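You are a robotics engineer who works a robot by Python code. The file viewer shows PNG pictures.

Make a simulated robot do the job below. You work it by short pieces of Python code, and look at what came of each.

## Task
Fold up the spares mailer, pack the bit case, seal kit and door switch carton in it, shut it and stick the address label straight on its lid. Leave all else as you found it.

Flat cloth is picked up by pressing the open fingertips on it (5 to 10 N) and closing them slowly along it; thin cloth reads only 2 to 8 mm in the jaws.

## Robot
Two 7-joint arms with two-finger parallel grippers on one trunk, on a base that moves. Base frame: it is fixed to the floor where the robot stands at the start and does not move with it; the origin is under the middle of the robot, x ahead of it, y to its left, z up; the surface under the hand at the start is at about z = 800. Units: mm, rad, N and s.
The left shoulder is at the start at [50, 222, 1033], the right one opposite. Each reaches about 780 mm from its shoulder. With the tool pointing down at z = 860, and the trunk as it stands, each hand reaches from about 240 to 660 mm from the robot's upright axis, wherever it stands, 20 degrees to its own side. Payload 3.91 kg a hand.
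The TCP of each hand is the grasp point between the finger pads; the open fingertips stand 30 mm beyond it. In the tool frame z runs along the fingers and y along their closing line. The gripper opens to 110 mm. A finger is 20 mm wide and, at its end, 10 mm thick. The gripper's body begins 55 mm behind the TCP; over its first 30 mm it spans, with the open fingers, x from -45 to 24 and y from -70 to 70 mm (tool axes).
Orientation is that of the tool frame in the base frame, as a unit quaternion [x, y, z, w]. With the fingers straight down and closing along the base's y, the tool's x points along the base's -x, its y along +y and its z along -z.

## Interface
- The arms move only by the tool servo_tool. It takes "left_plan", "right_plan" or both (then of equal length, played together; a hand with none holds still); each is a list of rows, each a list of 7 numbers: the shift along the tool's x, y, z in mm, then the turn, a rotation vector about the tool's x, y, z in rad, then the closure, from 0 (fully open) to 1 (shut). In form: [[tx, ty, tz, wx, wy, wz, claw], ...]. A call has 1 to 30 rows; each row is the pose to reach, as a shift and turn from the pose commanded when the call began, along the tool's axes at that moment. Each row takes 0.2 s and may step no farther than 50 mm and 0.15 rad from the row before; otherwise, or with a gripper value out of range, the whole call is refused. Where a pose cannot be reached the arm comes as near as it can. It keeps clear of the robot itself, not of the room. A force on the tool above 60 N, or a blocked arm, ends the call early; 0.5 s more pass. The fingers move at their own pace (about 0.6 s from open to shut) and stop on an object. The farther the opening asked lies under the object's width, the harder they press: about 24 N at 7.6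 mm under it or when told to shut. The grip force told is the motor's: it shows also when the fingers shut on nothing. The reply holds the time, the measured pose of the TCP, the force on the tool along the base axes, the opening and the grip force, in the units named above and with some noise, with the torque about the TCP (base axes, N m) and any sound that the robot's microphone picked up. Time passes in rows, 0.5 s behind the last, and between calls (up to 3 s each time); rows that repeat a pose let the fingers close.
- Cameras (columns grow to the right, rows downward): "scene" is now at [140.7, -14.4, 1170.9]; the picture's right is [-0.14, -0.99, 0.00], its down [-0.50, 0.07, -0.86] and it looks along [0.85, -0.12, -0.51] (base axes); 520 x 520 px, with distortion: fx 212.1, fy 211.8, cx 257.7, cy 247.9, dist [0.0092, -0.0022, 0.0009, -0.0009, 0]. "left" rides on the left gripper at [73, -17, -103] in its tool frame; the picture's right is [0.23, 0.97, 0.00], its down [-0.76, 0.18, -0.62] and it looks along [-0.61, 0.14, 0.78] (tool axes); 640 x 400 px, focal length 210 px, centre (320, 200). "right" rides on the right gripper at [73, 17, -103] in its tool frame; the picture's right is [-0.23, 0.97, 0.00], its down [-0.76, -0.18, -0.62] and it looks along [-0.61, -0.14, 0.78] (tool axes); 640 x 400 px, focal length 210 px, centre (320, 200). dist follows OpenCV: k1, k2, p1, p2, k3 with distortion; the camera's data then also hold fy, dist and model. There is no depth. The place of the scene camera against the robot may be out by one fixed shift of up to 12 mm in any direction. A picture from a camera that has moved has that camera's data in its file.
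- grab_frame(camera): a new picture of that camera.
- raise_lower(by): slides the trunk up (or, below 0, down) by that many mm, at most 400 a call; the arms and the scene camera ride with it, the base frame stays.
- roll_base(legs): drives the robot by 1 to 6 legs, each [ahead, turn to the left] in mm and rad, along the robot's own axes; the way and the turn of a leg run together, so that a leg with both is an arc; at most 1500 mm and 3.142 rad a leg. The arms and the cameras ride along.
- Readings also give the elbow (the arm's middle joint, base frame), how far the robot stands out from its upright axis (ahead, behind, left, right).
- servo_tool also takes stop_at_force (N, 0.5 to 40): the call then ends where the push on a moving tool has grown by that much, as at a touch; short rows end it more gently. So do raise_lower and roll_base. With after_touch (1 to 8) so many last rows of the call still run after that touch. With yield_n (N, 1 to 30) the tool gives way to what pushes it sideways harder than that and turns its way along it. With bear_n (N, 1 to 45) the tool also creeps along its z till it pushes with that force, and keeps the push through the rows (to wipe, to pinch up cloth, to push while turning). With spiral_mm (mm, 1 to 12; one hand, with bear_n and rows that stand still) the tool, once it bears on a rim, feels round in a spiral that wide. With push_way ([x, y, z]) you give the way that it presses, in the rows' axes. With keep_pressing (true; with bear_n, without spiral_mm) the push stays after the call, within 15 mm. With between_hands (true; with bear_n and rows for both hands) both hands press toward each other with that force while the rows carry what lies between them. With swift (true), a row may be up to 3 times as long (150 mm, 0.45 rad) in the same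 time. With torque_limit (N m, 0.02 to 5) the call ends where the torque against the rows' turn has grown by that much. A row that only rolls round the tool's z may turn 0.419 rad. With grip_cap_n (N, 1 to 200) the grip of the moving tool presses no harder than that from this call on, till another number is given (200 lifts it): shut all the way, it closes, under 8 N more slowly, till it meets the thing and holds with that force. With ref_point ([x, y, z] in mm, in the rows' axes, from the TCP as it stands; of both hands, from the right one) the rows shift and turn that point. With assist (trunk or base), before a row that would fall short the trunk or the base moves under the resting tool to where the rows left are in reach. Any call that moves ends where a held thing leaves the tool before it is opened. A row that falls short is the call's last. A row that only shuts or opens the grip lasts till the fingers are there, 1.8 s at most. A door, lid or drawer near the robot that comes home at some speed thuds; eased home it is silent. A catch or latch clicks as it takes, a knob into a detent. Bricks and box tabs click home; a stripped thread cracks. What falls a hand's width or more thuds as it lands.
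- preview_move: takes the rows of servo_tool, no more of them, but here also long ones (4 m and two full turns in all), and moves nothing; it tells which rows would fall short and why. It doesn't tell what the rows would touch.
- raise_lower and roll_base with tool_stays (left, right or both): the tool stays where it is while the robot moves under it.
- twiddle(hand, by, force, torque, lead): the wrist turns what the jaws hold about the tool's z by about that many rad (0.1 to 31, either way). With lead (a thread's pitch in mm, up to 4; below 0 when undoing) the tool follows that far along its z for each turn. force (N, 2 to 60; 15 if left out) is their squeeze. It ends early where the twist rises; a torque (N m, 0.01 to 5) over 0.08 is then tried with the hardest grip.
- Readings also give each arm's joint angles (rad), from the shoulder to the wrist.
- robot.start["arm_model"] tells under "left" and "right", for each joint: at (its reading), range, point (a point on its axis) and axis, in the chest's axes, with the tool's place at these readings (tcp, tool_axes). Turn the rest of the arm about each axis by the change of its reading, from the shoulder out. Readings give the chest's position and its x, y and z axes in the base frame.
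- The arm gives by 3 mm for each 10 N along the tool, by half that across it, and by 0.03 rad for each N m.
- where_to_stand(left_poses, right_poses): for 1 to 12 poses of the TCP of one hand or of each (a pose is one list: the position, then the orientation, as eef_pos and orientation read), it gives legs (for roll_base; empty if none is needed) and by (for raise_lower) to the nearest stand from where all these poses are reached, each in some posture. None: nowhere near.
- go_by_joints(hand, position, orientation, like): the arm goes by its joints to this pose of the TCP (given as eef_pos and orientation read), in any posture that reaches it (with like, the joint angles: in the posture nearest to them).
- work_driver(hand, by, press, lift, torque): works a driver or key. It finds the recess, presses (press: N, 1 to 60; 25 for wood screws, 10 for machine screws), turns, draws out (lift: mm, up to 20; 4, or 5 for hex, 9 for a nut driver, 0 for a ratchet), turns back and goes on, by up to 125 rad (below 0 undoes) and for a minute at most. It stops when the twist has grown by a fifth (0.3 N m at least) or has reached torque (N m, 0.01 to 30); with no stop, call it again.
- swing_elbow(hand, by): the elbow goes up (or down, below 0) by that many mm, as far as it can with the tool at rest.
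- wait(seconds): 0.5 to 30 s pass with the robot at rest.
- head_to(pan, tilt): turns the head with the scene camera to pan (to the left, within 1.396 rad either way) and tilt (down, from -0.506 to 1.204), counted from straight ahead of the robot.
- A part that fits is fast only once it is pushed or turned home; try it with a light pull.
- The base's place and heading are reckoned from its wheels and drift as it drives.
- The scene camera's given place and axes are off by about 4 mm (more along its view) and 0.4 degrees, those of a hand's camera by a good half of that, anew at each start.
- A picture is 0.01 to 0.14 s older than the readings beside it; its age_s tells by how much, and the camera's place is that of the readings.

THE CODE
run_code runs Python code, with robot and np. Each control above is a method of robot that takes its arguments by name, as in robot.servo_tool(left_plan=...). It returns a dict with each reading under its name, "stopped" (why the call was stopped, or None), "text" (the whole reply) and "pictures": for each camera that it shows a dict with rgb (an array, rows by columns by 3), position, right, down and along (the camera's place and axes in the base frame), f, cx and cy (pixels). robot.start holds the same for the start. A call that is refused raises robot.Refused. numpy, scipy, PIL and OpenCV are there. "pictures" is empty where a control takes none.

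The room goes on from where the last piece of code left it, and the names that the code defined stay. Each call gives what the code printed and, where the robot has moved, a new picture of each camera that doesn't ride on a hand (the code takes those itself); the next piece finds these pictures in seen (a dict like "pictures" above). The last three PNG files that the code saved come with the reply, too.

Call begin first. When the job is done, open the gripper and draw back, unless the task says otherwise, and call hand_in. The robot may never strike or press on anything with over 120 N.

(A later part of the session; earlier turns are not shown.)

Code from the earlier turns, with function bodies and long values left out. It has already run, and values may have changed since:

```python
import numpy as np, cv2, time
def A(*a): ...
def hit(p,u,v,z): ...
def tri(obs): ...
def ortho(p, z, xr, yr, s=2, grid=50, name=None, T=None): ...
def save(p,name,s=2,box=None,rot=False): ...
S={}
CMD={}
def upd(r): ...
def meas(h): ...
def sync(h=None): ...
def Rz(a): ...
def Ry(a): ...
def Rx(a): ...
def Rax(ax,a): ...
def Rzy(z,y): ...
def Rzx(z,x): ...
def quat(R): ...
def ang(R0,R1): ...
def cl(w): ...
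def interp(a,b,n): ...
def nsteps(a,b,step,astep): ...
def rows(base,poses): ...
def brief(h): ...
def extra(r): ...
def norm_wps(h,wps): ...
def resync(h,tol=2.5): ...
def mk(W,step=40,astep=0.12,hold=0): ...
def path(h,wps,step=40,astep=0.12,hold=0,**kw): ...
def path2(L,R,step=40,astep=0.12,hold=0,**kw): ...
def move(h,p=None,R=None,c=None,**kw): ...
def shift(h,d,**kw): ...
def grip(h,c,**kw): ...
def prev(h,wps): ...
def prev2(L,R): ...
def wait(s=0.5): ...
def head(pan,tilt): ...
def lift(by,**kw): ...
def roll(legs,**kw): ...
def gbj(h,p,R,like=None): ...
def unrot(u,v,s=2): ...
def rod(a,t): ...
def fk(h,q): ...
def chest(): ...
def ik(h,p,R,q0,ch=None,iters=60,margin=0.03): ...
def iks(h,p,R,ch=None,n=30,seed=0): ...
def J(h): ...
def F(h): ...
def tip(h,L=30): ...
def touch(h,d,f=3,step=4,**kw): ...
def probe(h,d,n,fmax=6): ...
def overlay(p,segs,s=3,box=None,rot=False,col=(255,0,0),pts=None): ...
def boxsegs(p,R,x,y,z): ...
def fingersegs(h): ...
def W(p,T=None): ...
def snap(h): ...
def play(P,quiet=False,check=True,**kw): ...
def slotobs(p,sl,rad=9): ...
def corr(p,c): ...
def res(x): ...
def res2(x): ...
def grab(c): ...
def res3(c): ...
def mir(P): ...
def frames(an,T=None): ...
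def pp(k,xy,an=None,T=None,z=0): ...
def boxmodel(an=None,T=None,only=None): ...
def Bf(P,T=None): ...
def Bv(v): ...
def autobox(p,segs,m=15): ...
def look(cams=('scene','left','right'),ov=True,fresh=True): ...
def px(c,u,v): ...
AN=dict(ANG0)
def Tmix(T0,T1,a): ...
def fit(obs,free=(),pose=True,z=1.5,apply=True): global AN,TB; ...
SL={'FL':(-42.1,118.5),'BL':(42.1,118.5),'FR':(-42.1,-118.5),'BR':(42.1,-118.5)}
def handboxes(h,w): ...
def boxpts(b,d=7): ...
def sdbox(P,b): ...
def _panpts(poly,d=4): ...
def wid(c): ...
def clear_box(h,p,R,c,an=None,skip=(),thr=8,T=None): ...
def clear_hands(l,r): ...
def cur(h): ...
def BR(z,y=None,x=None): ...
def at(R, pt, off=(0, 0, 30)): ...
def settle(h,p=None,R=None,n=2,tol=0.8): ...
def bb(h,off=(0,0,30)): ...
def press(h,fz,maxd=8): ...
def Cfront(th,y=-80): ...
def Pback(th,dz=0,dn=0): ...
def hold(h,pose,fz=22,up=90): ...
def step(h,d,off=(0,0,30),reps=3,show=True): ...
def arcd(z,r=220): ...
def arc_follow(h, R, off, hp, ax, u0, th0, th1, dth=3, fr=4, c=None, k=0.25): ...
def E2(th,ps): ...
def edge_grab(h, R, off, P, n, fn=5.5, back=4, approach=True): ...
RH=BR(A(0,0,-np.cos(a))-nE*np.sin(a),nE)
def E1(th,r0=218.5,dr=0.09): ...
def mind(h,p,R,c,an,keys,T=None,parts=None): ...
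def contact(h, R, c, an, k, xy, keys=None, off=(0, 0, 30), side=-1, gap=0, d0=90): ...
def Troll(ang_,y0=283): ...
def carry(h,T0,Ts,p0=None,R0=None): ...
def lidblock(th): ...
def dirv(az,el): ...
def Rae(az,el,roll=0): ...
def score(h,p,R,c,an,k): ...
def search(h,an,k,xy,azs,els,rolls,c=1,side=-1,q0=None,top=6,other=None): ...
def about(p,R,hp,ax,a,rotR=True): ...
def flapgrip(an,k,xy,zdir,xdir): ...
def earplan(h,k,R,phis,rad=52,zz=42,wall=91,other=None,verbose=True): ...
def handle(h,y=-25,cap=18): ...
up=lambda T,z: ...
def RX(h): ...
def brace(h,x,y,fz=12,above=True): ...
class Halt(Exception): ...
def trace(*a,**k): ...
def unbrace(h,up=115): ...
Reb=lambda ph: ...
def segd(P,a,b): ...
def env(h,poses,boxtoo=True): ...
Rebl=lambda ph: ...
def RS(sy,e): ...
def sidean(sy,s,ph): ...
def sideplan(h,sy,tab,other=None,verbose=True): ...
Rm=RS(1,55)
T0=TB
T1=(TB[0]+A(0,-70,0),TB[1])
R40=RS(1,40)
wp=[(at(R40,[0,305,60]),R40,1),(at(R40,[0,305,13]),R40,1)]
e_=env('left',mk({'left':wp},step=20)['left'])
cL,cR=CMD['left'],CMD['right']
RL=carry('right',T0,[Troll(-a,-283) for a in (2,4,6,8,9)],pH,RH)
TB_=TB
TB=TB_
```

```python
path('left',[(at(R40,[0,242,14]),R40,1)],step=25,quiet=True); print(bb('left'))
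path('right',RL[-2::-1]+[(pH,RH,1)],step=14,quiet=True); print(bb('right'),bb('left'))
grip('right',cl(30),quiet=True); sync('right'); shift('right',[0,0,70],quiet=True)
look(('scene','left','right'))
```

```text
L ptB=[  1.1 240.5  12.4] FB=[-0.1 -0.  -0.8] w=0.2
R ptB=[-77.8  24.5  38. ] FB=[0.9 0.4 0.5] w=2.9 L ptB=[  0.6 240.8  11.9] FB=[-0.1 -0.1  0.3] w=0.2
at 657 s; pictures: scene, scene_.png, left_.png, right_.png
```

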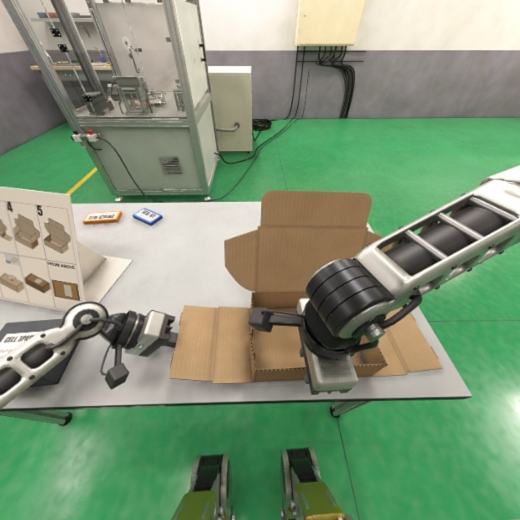

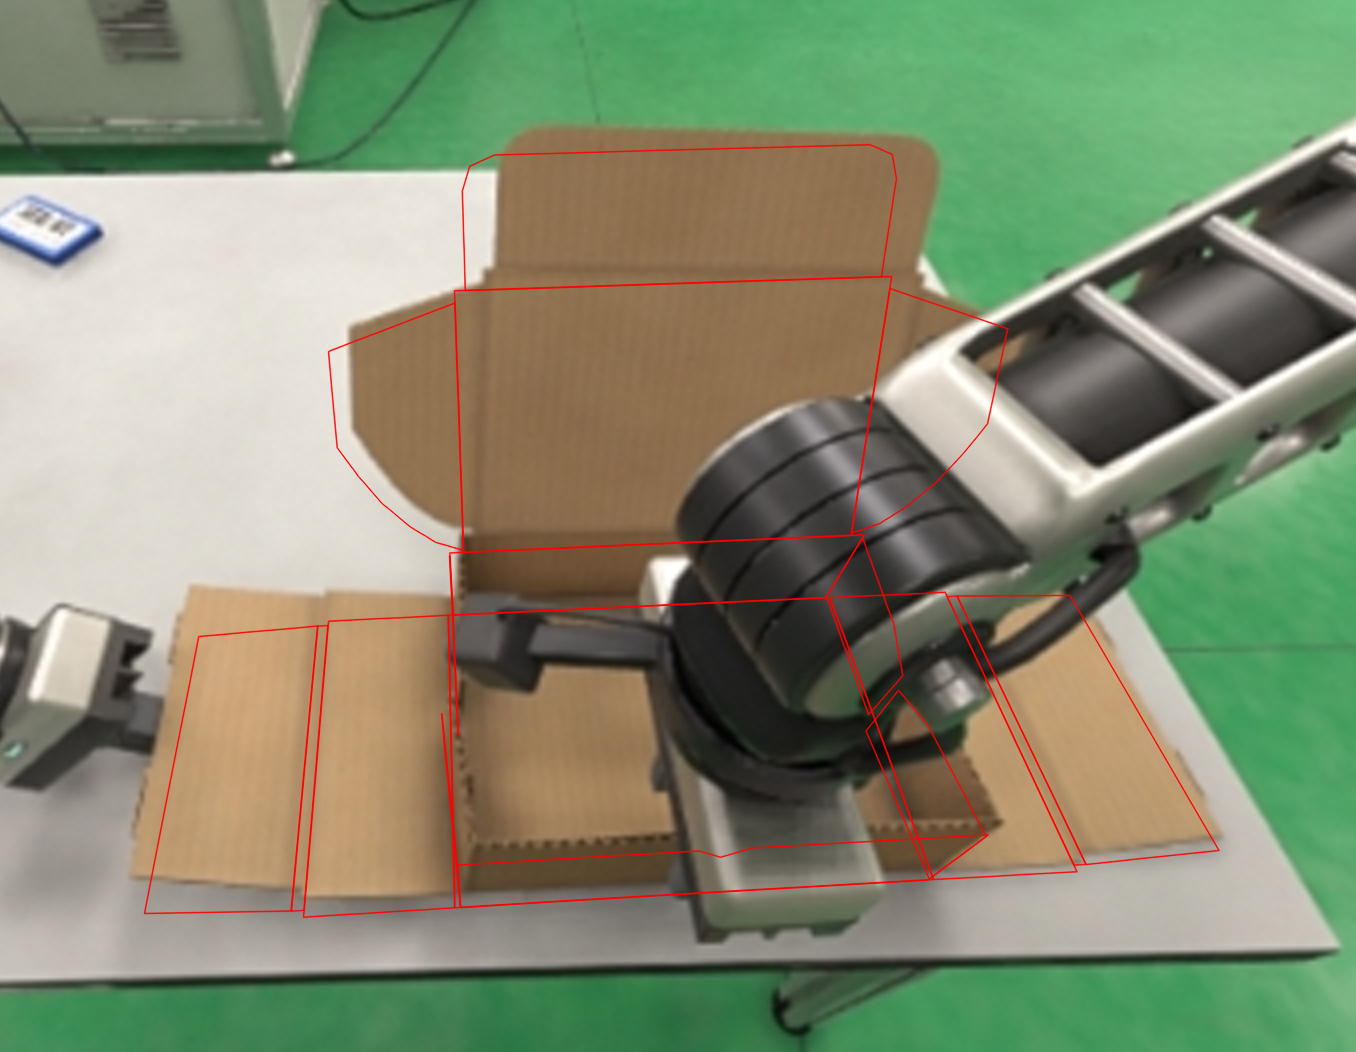

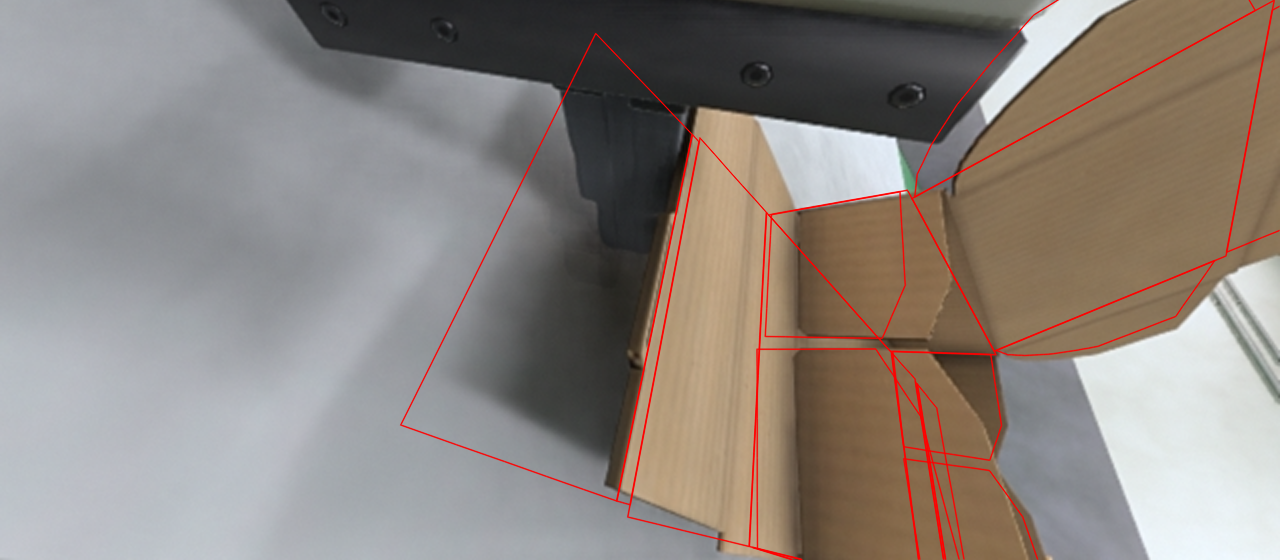

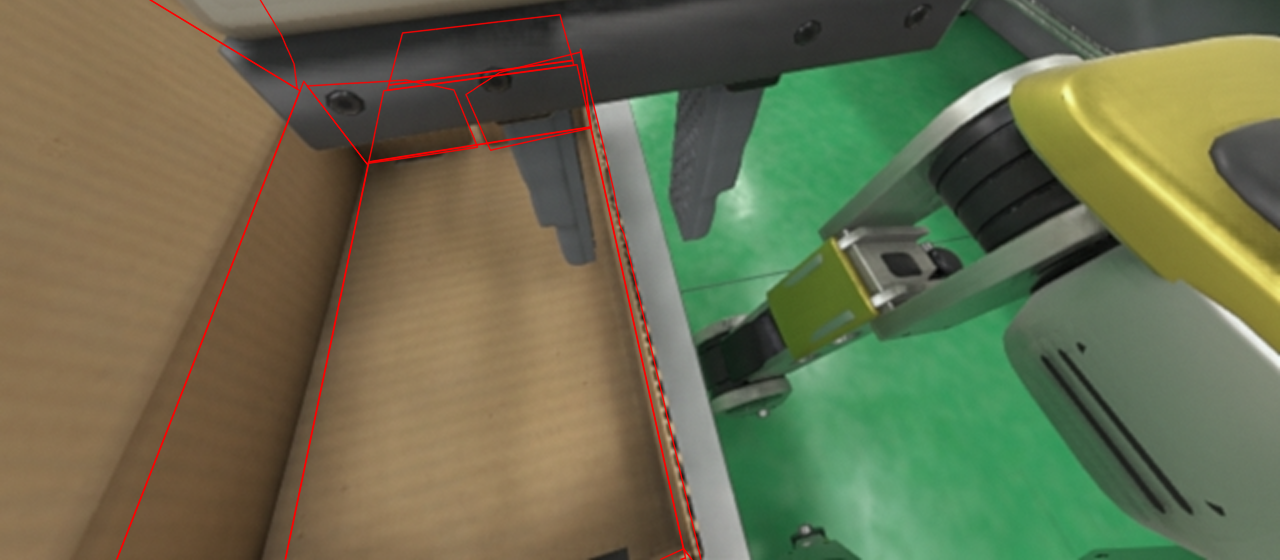

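```python
RV=BR([0,0,-1],x=[-1,0,0])
holdR2=(at(RV,[0,-56,3]),RV,cl(66))
shift('right',[0,0,15],quiet=True)
hold('right',holdR2,fz=15,up=115)
AN.update(sideL=19,stripL=6,innerL=5)
look()
print(bb('left'))
```

```text
R ptB=[ -0.5 -54.7   2.4] FB=[-1.2 -1.7 13.4] w=65.2
L ptB=[  0.2 240.9  12. ] FB=[-0.5 -0.  -1.2] w=0.2
at 667 s; pictures: scene, scene_.png, left_.png, right_.png
```

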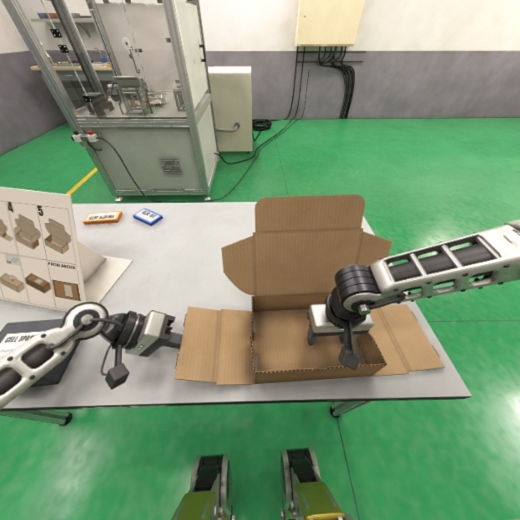

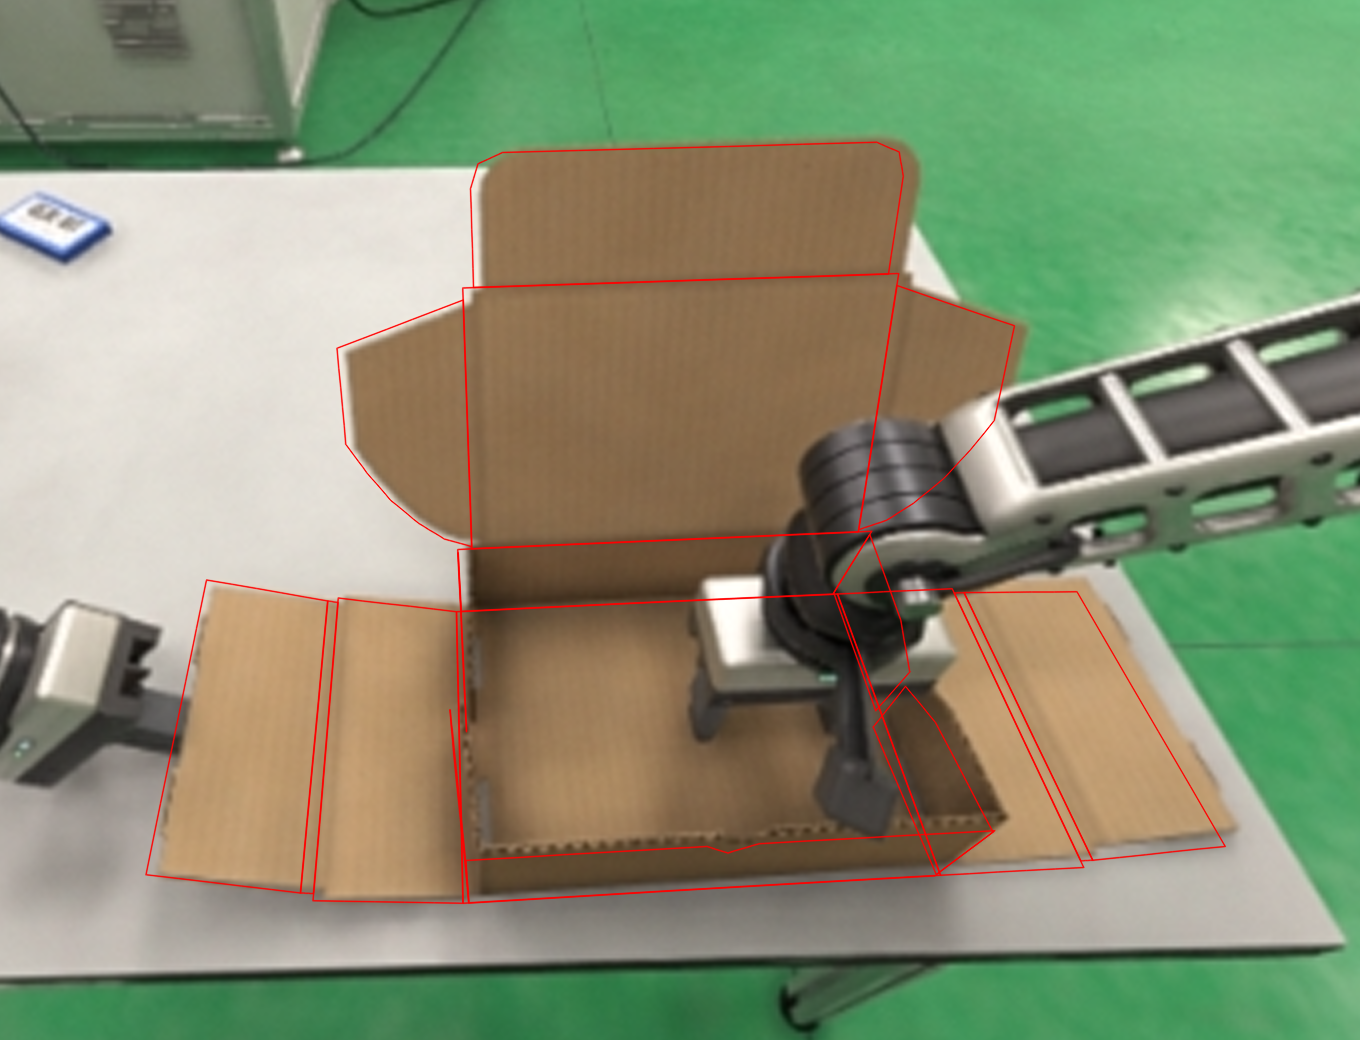

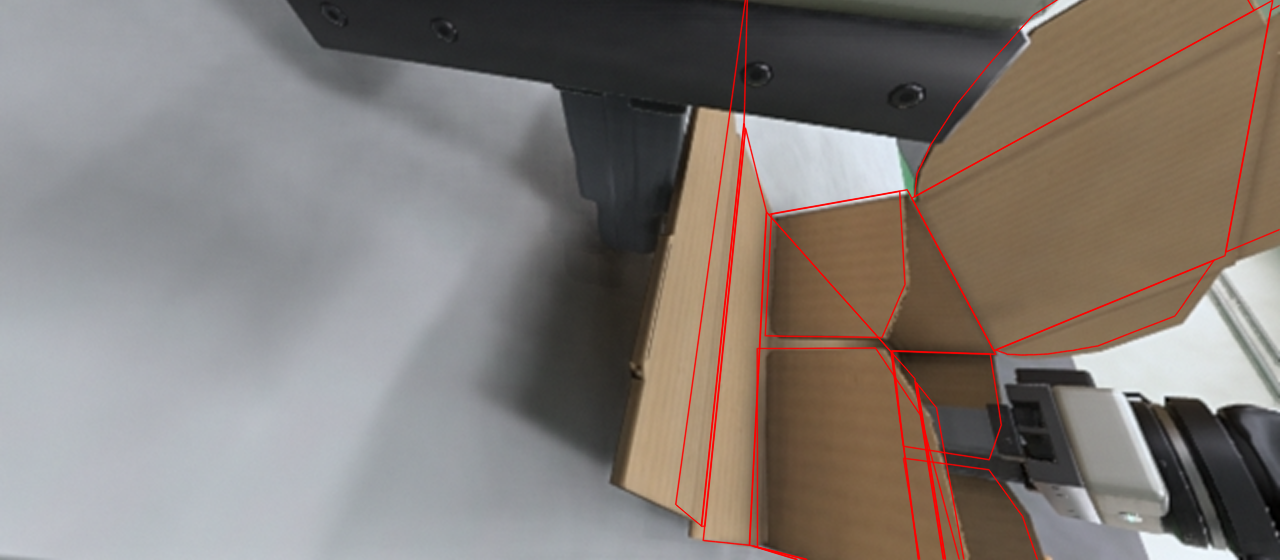

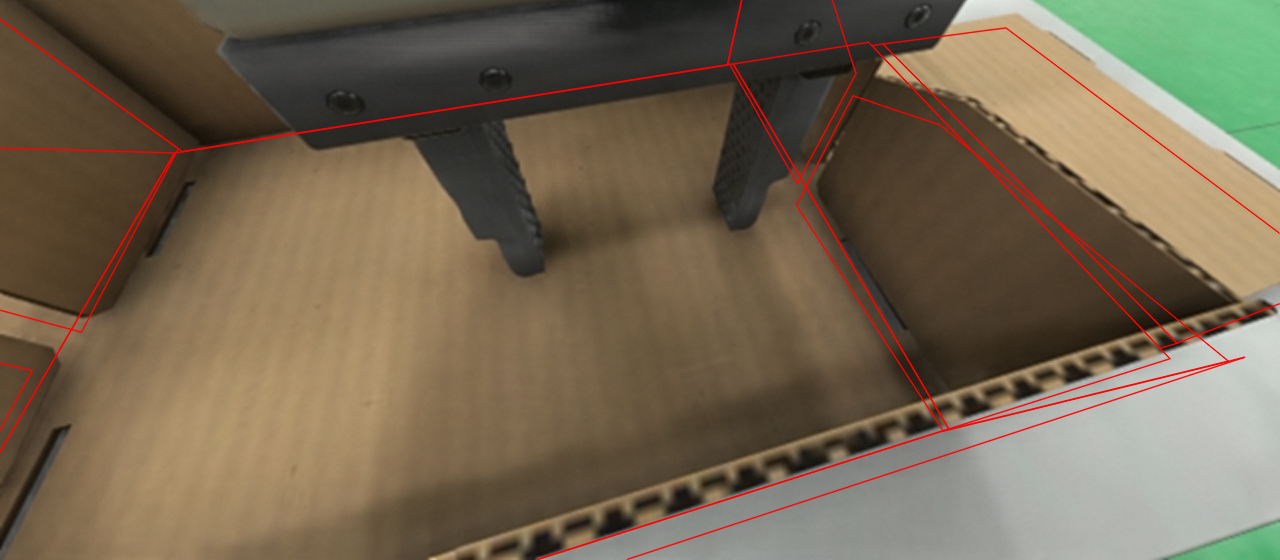

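```python
print(SL)
obs=[('right',170,219,'base',(42,118.5)),('right',877,283,'base',(-42,-118)),('right',1022,14,'innerR',(74,-281.5)),
('scene',1238,829,'innerR',(-74,-281.5)),('scene',1088,579,'innerR',(74,-281.5)),('scene',484,812,'base',(-42,118.5)),('scene',1006,817,'front',(-155,-121.5)),('scene',481,851,'front',(-155,121.5)),
('scene',319,897,'sideL',(-80,201)),('scene',158,870,'innerL',(-74,281.5)),('scene',212,588,'innerL',(74,281.5)),('left',612,484,'innerL',(-74,281.5)),('left',692,536,'sideL',(-80,201))]
fit(obs,free=('sideL','innerL','front'))
look(('right','left'),fresh=False)
```

```text
{'FL': (-42.1, 118.5), 'BL': (42.1, 118.5), 'FR': (-42.1, -118.5), 'BR': (42.1, -118.5)}
pose [ 503.2 -743.7] -0.11 {'sideL': np.float64(13.5), 'innerL': np.float64(4.7), 'front': np.float64(91.7)} res [1.4 2.5 5.7 3.9 4.4 1.2 0.3 0.9 4.1 3.3 1.8 1.7 2.4]
at 667 s; pictures: right_.png, left_.png
```

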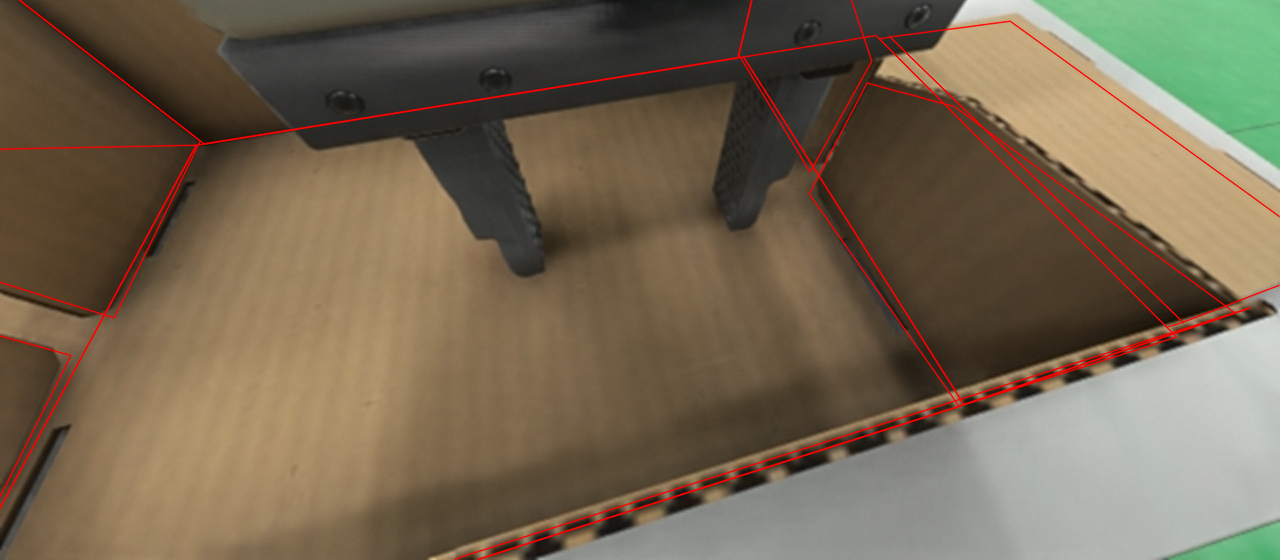

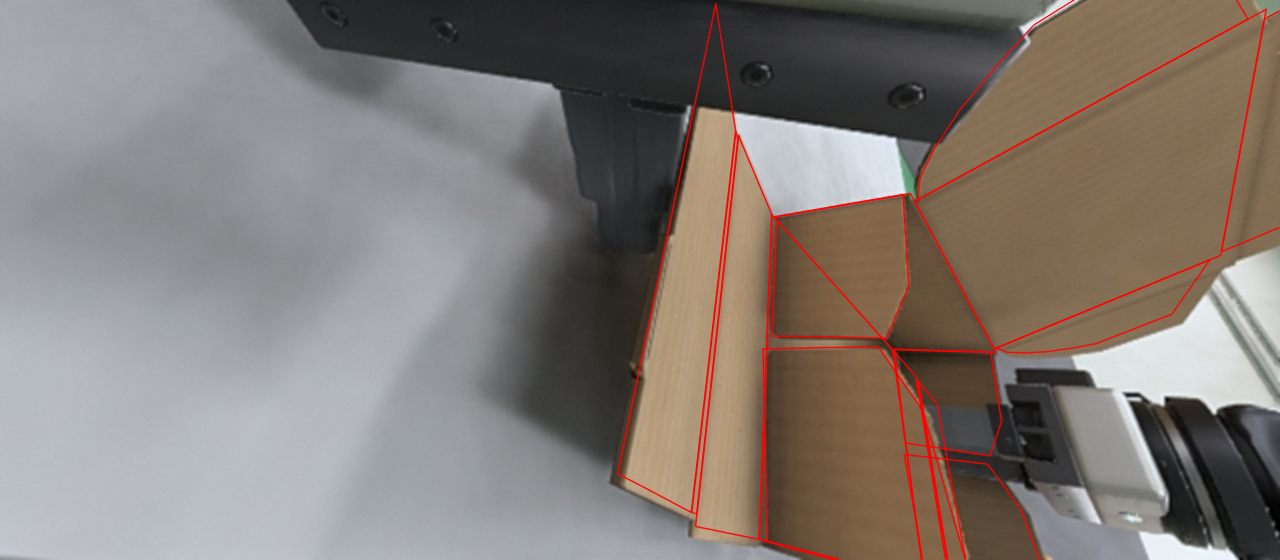

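```python
AN['front']=91
TAB=[(17,11,40,0,36),(24,14,40,0,36),(33,19,40,0,36),(43,22,40,0,36),(53,22,40,0,36),(63,22,40,0,36),(72,22,42,10,36),(81,22,44,22,36),(90,22,46,34,36),(90,36,50,44,36),(90,52,55,44,36),(90,68,60,44,36),(90,84,66,44,36),(90,98,72,44,36)]
PS,ANS=sideplan('left',1,TAB,other=cur('right'))
print(prev('left',PS)); print(env('left',PS))
try:
    trace('left',PS[:9],reps=0,fmax=7)
except Halt as e: print('halt',e)
AN.update(ANS[8]); look()
```

```text
(17, 11, 40, 0) in [248.  21.] out [248.  21.] {'innerL:fin-': 0.0} (224.9, 'tip-/body')
(24, 14, 40, 0) in [240.  43.] out [240.  43.] {'innerL:fin-': 0.0} (212.2, 'tip-/body')
(33, 19, 40, 0) in [224.  68.] out [224.  68.] {'innerL:tip-': 0.7, 'innerL:fin-': 0.0} (194.1, 'tip-/body')
(43, 22, 40, 0) in [207.  86.] out [207.  86.] {'innerL:tip-': 0.1, 'innerL:fin-': 4.5} (177.2, 'tip-/body')
(53, 22, 40, 0) in [191.  98.] out [191.  98.] {'innerL:tip-': 0.1} (160.6, 'tip-/body')
(63, 22, 40, 0) in [172. 108.] out [172. 108.] {'innerL:tip-': 0.1} (142.0, 'tip-/body')
(72, 22, 42, 10) in [154. 113.] out [161. 106.] {'innerL:tip-': 0.0} (123.7, 'tip-/body')
(81, 22, 44, 22) in [135. 116.] out [151. 100.] {'innerL:tip-': 0.0} (104.7, 'tip-/body')
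(90, 22, 46, 34) in [116. 116.] out [141.  92.] {'innerL:tip-': 0.1} (85.5, 'tip-/body')
(90, 36, 50, 44) in [107. 111.] out [141.  83.] {'innerL:tip-': 0.0} (75.5, 'tip-/body')
(90, 52, 55, 44) in [ 98. 104.] out [134.  79.] {'innerL:tip-': 0.0} (66.1, 'tip-/body')
(90, 68, 60, 44) in [92. 96.] out [130.  74.] {'sideL:tip+': 4.2, 'stripL:tip+': 5.5, 'innerL:tip-': 0.0} (59.7, 'tip-/body')
(90, 84, 66, 44) in [89. 87.] out [129.  69.] {'sideL:tip+': 2.9, 'innerL:tip-': 0.1} (55.8, 'tip-/body')
(90, 98, 72, 44) in [88. 79.] out [130.  65.] {'sideL:tip+': 3.5, 'innerL:tip-': 0.0} (54.4, 'tip-/body')
every row is in reach
((52, 10, 'arm'), (108, 13, 'forearm-box'))
L ptB=[ -1.5 249.3  19.4] FB=[-0.1  0.8 -0.3] w=0.2 | o [-0.4 -2.7 13.6] 
L ptB=[ -2.6 238.3  41. ] FB=[ 0.3 -0.2 -0.1] w=0.2 | o [-0.9 -3.2 14.3] 
L ptB=[ -0.3 223.   66.2] FB=[-1.1  1.1 -1.6] w=0.2 | o [-1.  -3.8 13.4] 
L ptB=[ -0.9 208.2  84.7] FB=[ 1.1  0.9 -1.3] w=0.2 | o [-2.2 -2.4 13.2] 
L ptB=[ -0.5 191.3  96.2] FB=[-1.   0.8 -1.2] w=0.2 | o [-0.8 -3.1 13.3] 
L ptB=[ -1.1 169.1 107. ] FB=[ 0.1  0.2 -0.1] w=0.2 | o [-0.4 -2.9 13.3] 
L ptB=[ -2.1 155.7 109.1] FB=[-0.1  0.8 -0.6] w=9.7 | o [-1.1 -2.7 13.5] 
L ptB=[ -1.2 142.4 108.9] FB=[-0.1  0.7  0. ] w=22.0 | o [-0.9 -2.5 13.9] 
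L ptB=[ -0.4 126.9 103.1] FB=[-1.6  1.5  0.2] w=33.5 | o [-1.2 -2.5 13.6]
at 674 s; pictures: scene, scene_.png, left_.png, right_.png
```

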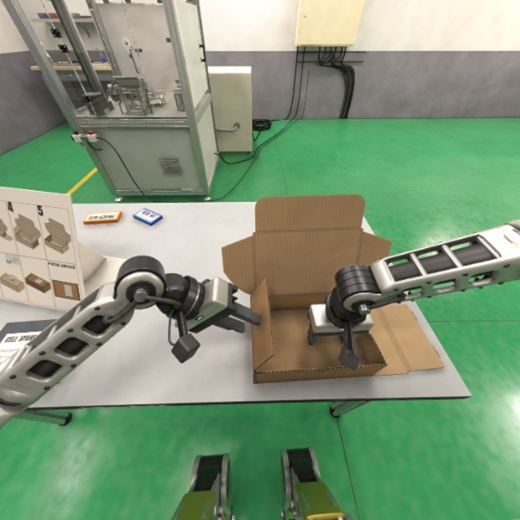

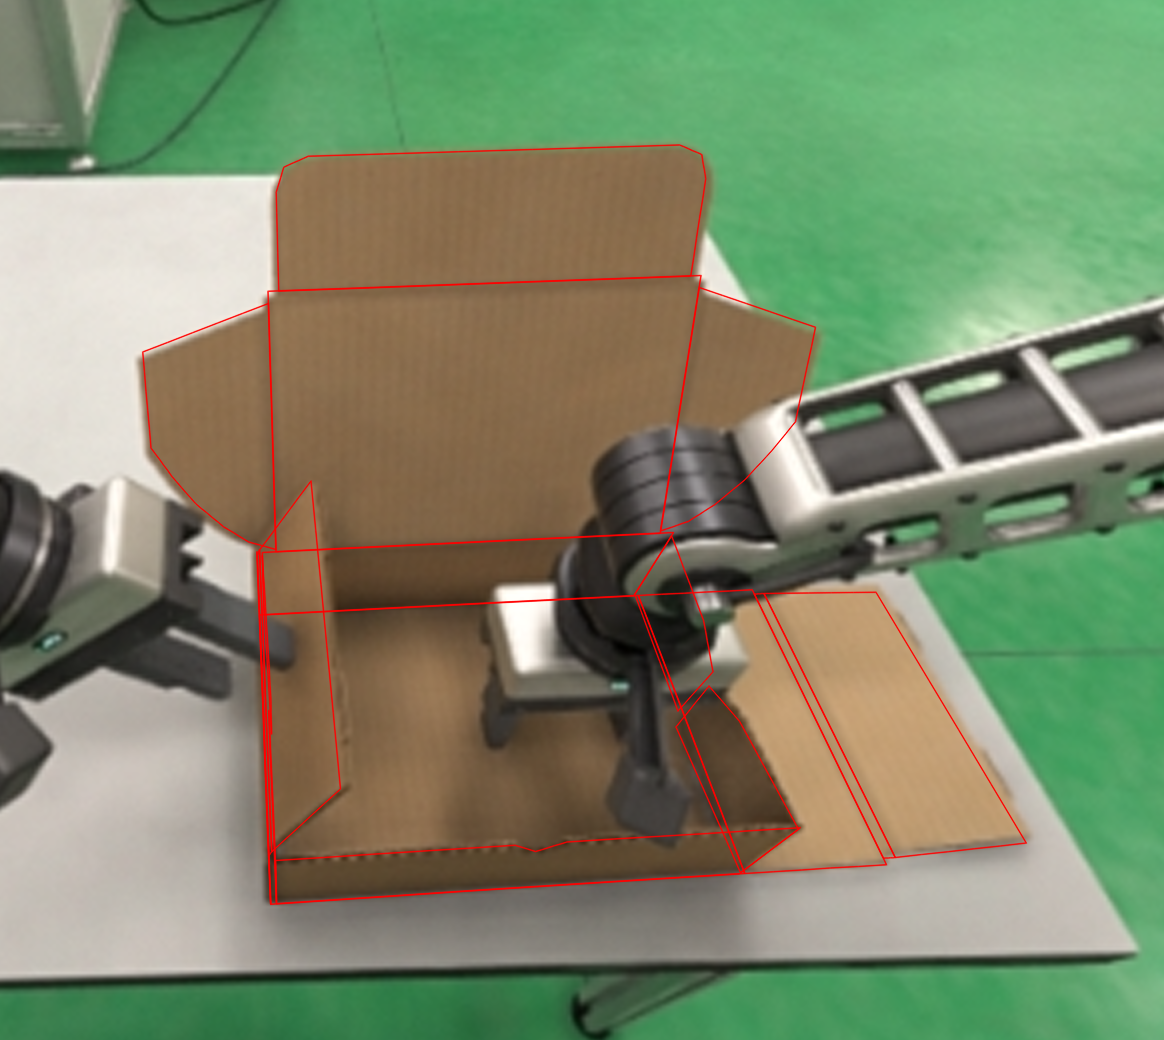

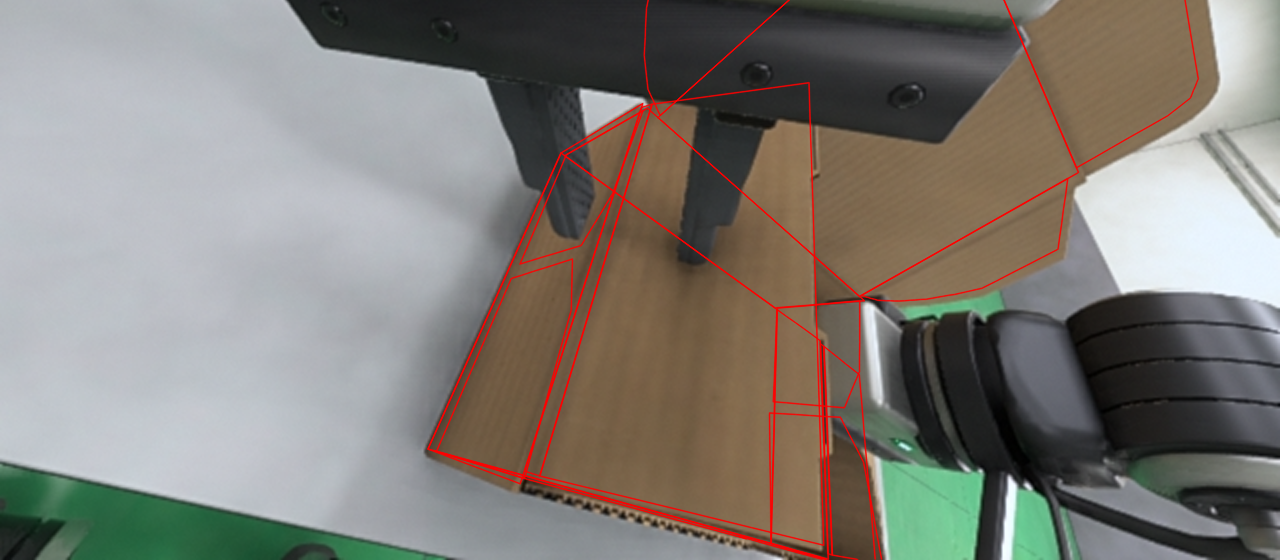

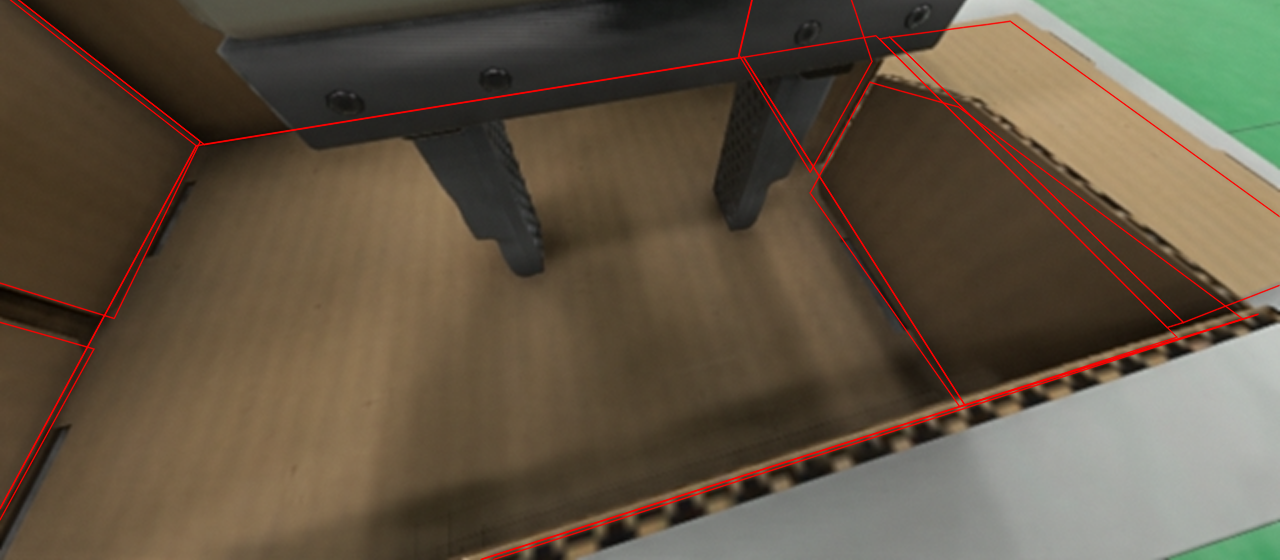

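```python
try:
    trace('left',PS[9:13],reps=1,fmax=9)
except Halt as e: print('halt',e)
AN.update(ANS[12]); look(('scene','left'))
```

```text
L ptB=[ -0.  121.7  97.5] FB=[0.7 0.5 3.7] w=44.7 | o [-0.8 -2.7 13.6] 
L ptB=[ -0.7 114.9  91.6] FB=[-2.   2.2  2.3] w=44.4 | o [-1.9 -1.5 12.8] 
L ptB=[  0.6 110.   82. ] FB=[-1.5  1.4  3. ] w=44.5 | o [-0.2 -1.4 13.8] 
L ptB=[  0.7 107.8  78.2] FB=[-0.6  0.6  2.4] w=44.5 | o [-0.5 -3.2 12.8]
at 677 s; pictures: scene, scene_.png, left_.png
```

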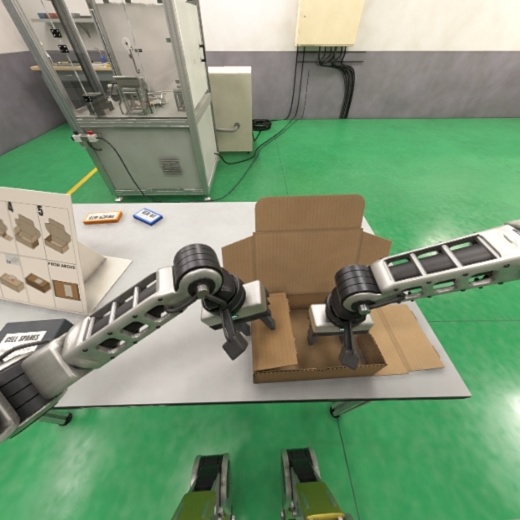

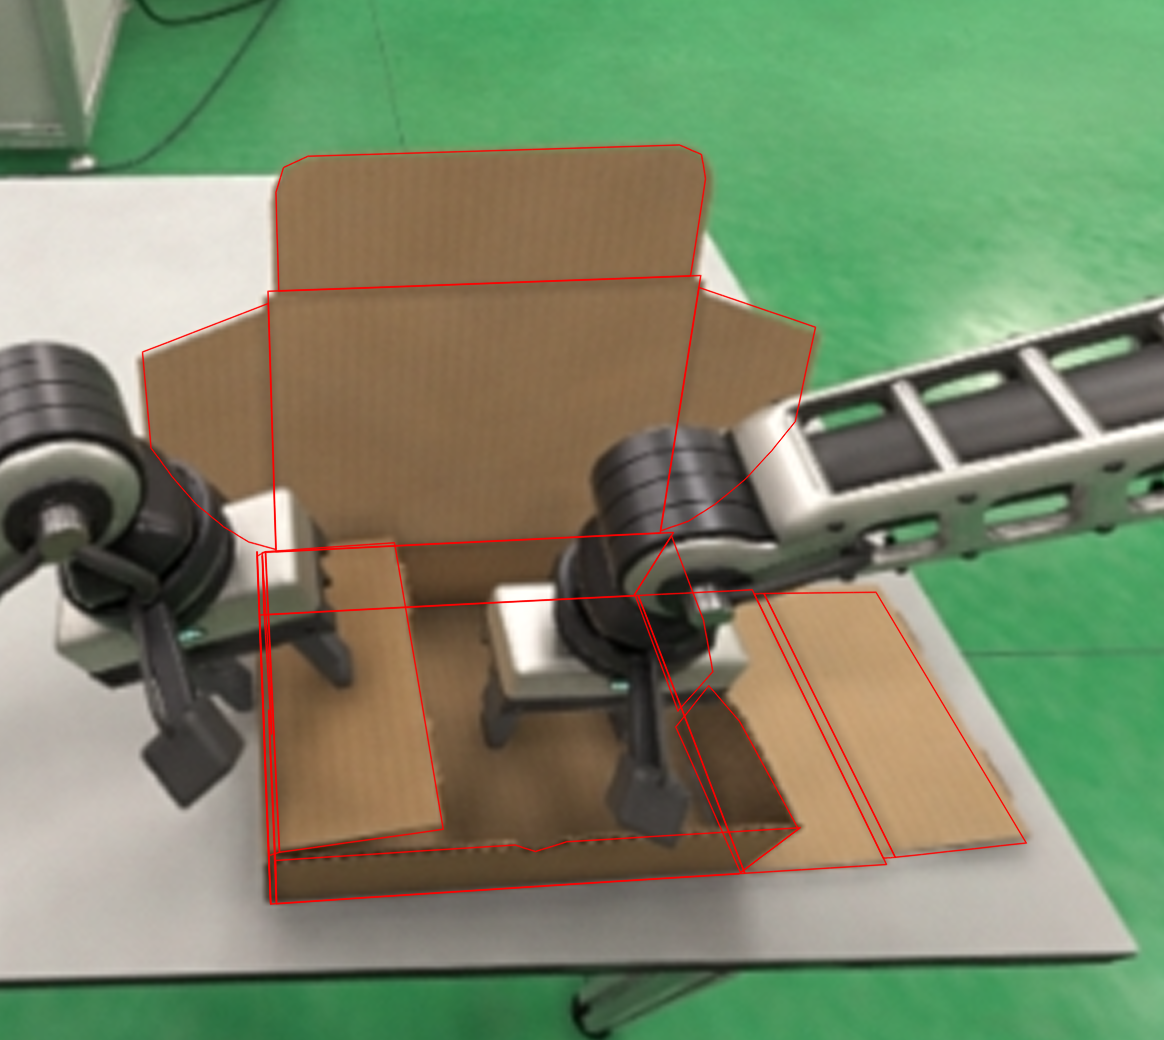

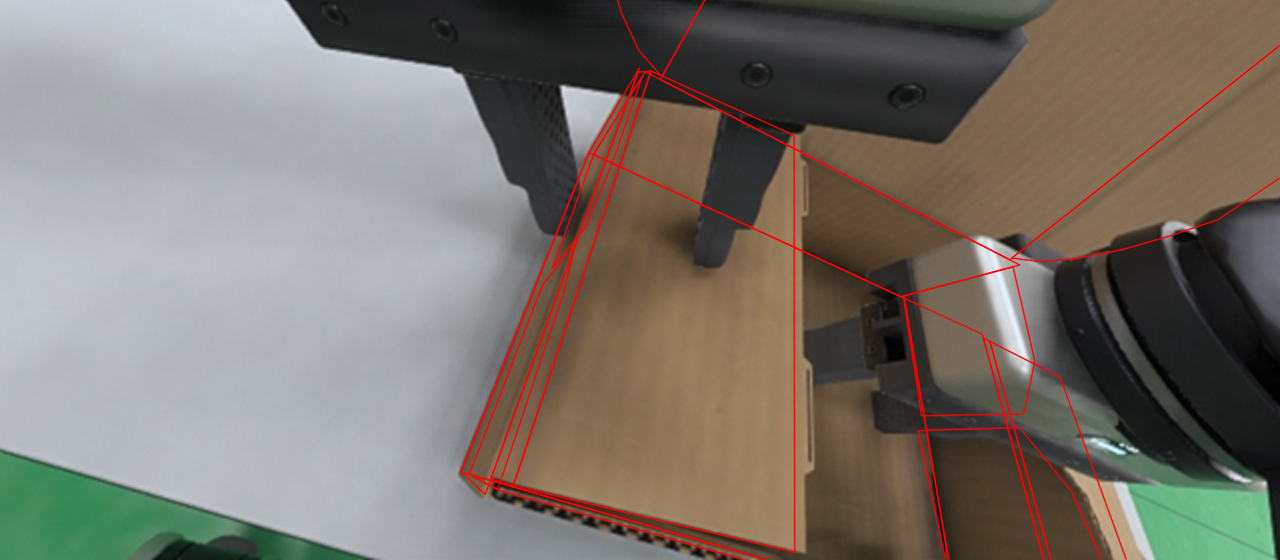

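```python
def strad(sy,e,u,z,w,x=0):
    R=RS(sy,e); return (at(R,[x,sy*u,z],off=(0,sy*w/2,30)),R,cl(w))
PD=[strad(1,*a) for a in [(71,129,66,44),(76,129,60,44),(81,129,54,44),(86,128.5,47,44),(90,128,40,44),(90,128,31,42),(90,128,23,38)]]
print([clear_hands(p,cur('right')) for p in PD[-4:]],prev('left',PD))
try:
    trace('left',PD,reps=1,fmax=10)
    AN.update(sidean(1,90,155))
except Halt as e: print('halt',e)
look()
```

```text
[(17.8, 'body/body'), (10.2, 'body/body'), (11.2, 'body/body'), (13.2, 'body/body')] every row is in reach
L ptB=[  0.6 106.7  72.7] FB=[-0.2  0.2  4.4] w=44.7 | o [-0.4 -2.7 13.2] 
L ptB=[  1.3 107.1  64.1] FB=[-0.2 -0.3  3.7] w=44.8 | o [-0.8 -2.2 13.4] 
L ptB=[  0.6 106.1  56.6] FB=[ 0.9 -0.9  4.6] w=44.7 | o [-0.5 -2.5 12.7] 
L ptB=[ -0.6 104.7  49. ] FB=[0.6 1.  2.6] w=44.6 | o [-1.5 -2.6 12.9] 
L ptB=[ -2.  105.   39.5] FB=[-0.3  0.2  3.3] w=45.1 | o [-0.4 -1.5 12.9] 
L ptB=[ -0.7 106.7  31.3] FB=[0.6 1.  0.2] w=42.6 | o [-1.5 -1.3 13.5] 
L ptB=[  0.1 108.6  23. ] FB=[-0.9  4.2  2.8] w=37.4 | o [ 0.2 -2.6 13.3]
at 682 s; pictures: scene, scene_.png, left_.png, right_.png
```

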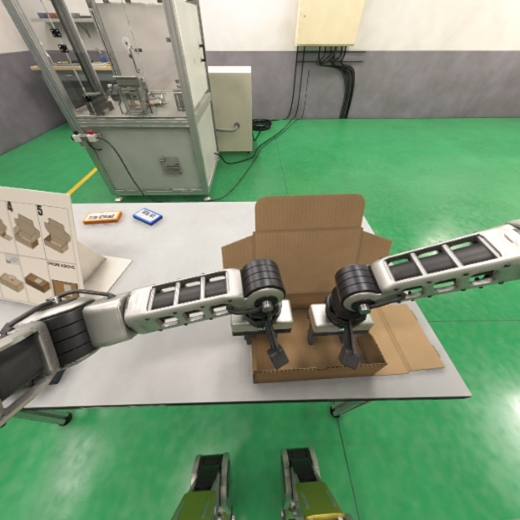

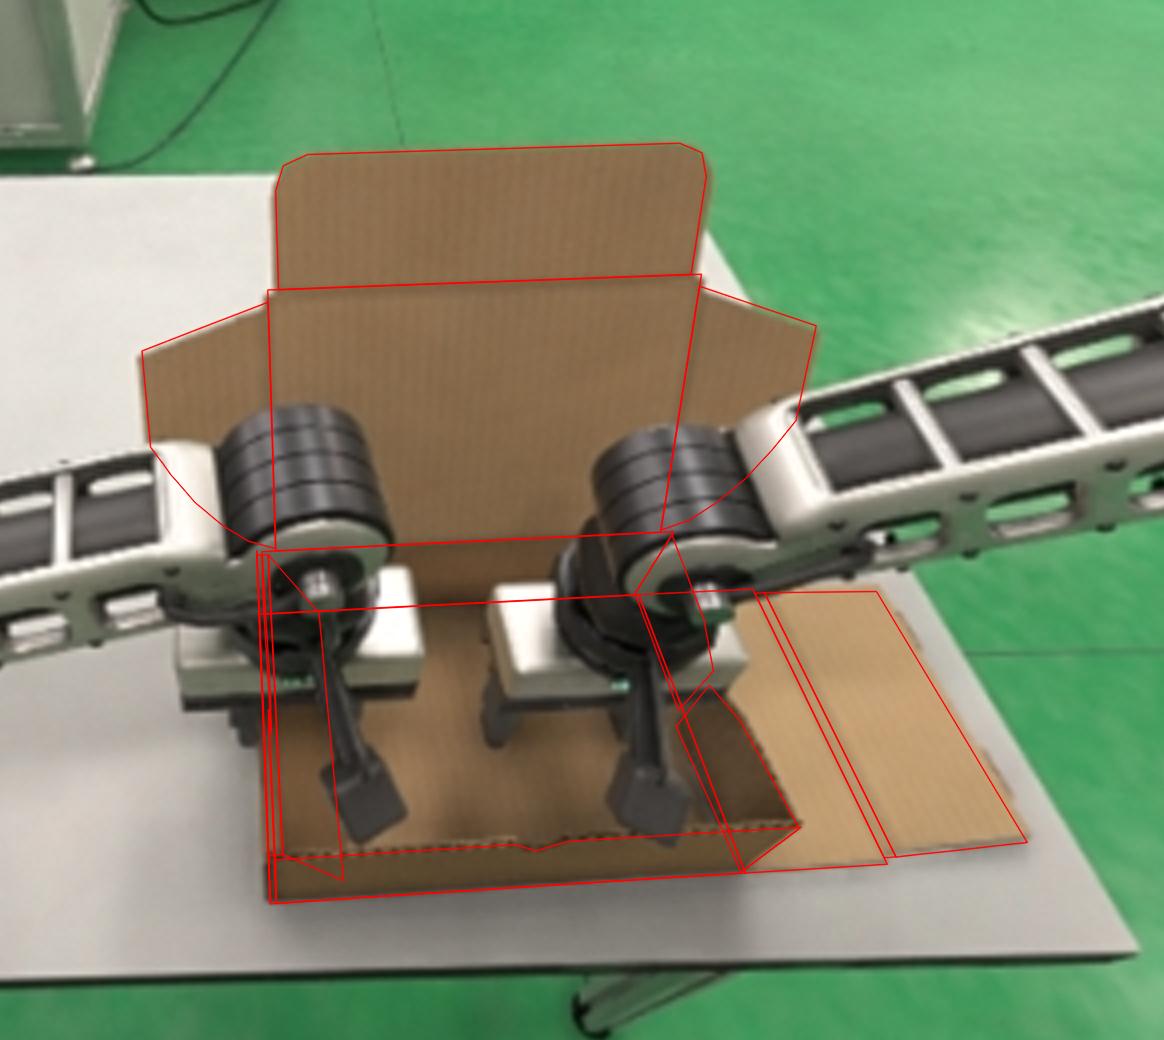

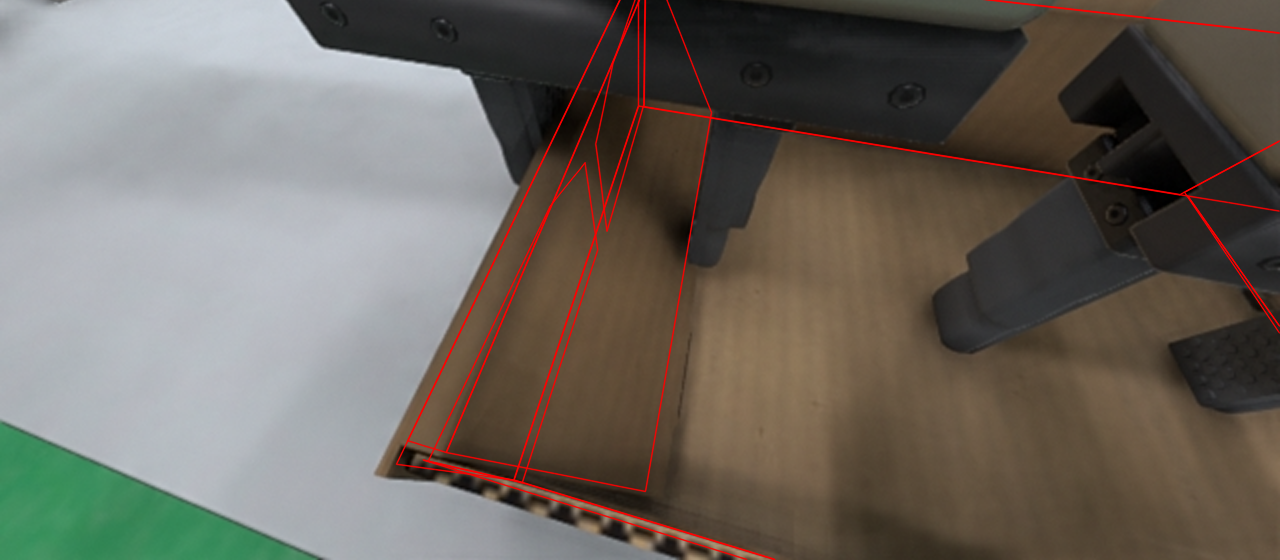

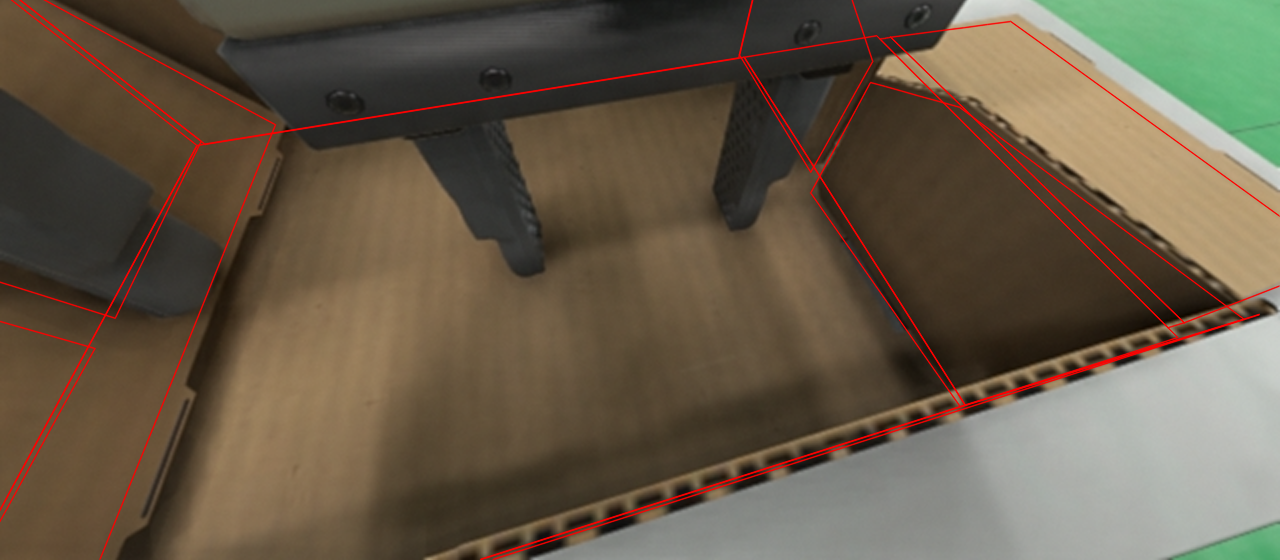

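```python
def stepc(h,sy,seq,cap=25,fmax=12):
    for u,z,w in seq:
        p,R,c=strad(sy,90,u,z,max(w,9))
        r=play({h:[(p,R,cl(w))]*3},quiet=True,check=False,grip_cap_n=cap)
        print(w,bb(h),'g',S[h+'_finger_force'],extra(r)[:200])
        if r['stopped'] or np.linalg.norm(F(h))>fmax: print('stop'); return False
    return True
stepc('left',1,[(128,20,32),(127.5,18,26),(127,17,20),(127,16,15),(126.5,16,11)])
AN.update(sidean(1,90,180)); look(('left','right'))
```

```text
32 L ptB=[  0.7 111.6  19. ] FB=[-0.1  1.7  1.5] w=31.6 g 2.2 
26 L ptB=[  0.3 113.   17.1] FB=[ 0.  -0.2  3.3] w=27.4 g 5.2 
20 L ptB=[ -1.5 115.7  16.9] FB=[0.1 1.7 5.2] w=24.4 g 14.2 
15 L ptB=[ -0.4 116.8  18.7] FB=[-0.7  0.1  7.4] w=22.5 g 19.2 
11 L ptB=[ -0.3 117.8  18.3] FB=[-0.8  1.5  7.6] w=19.4 g 22.4
at 688 s; pictures: scene, left_.png, right_.png
```

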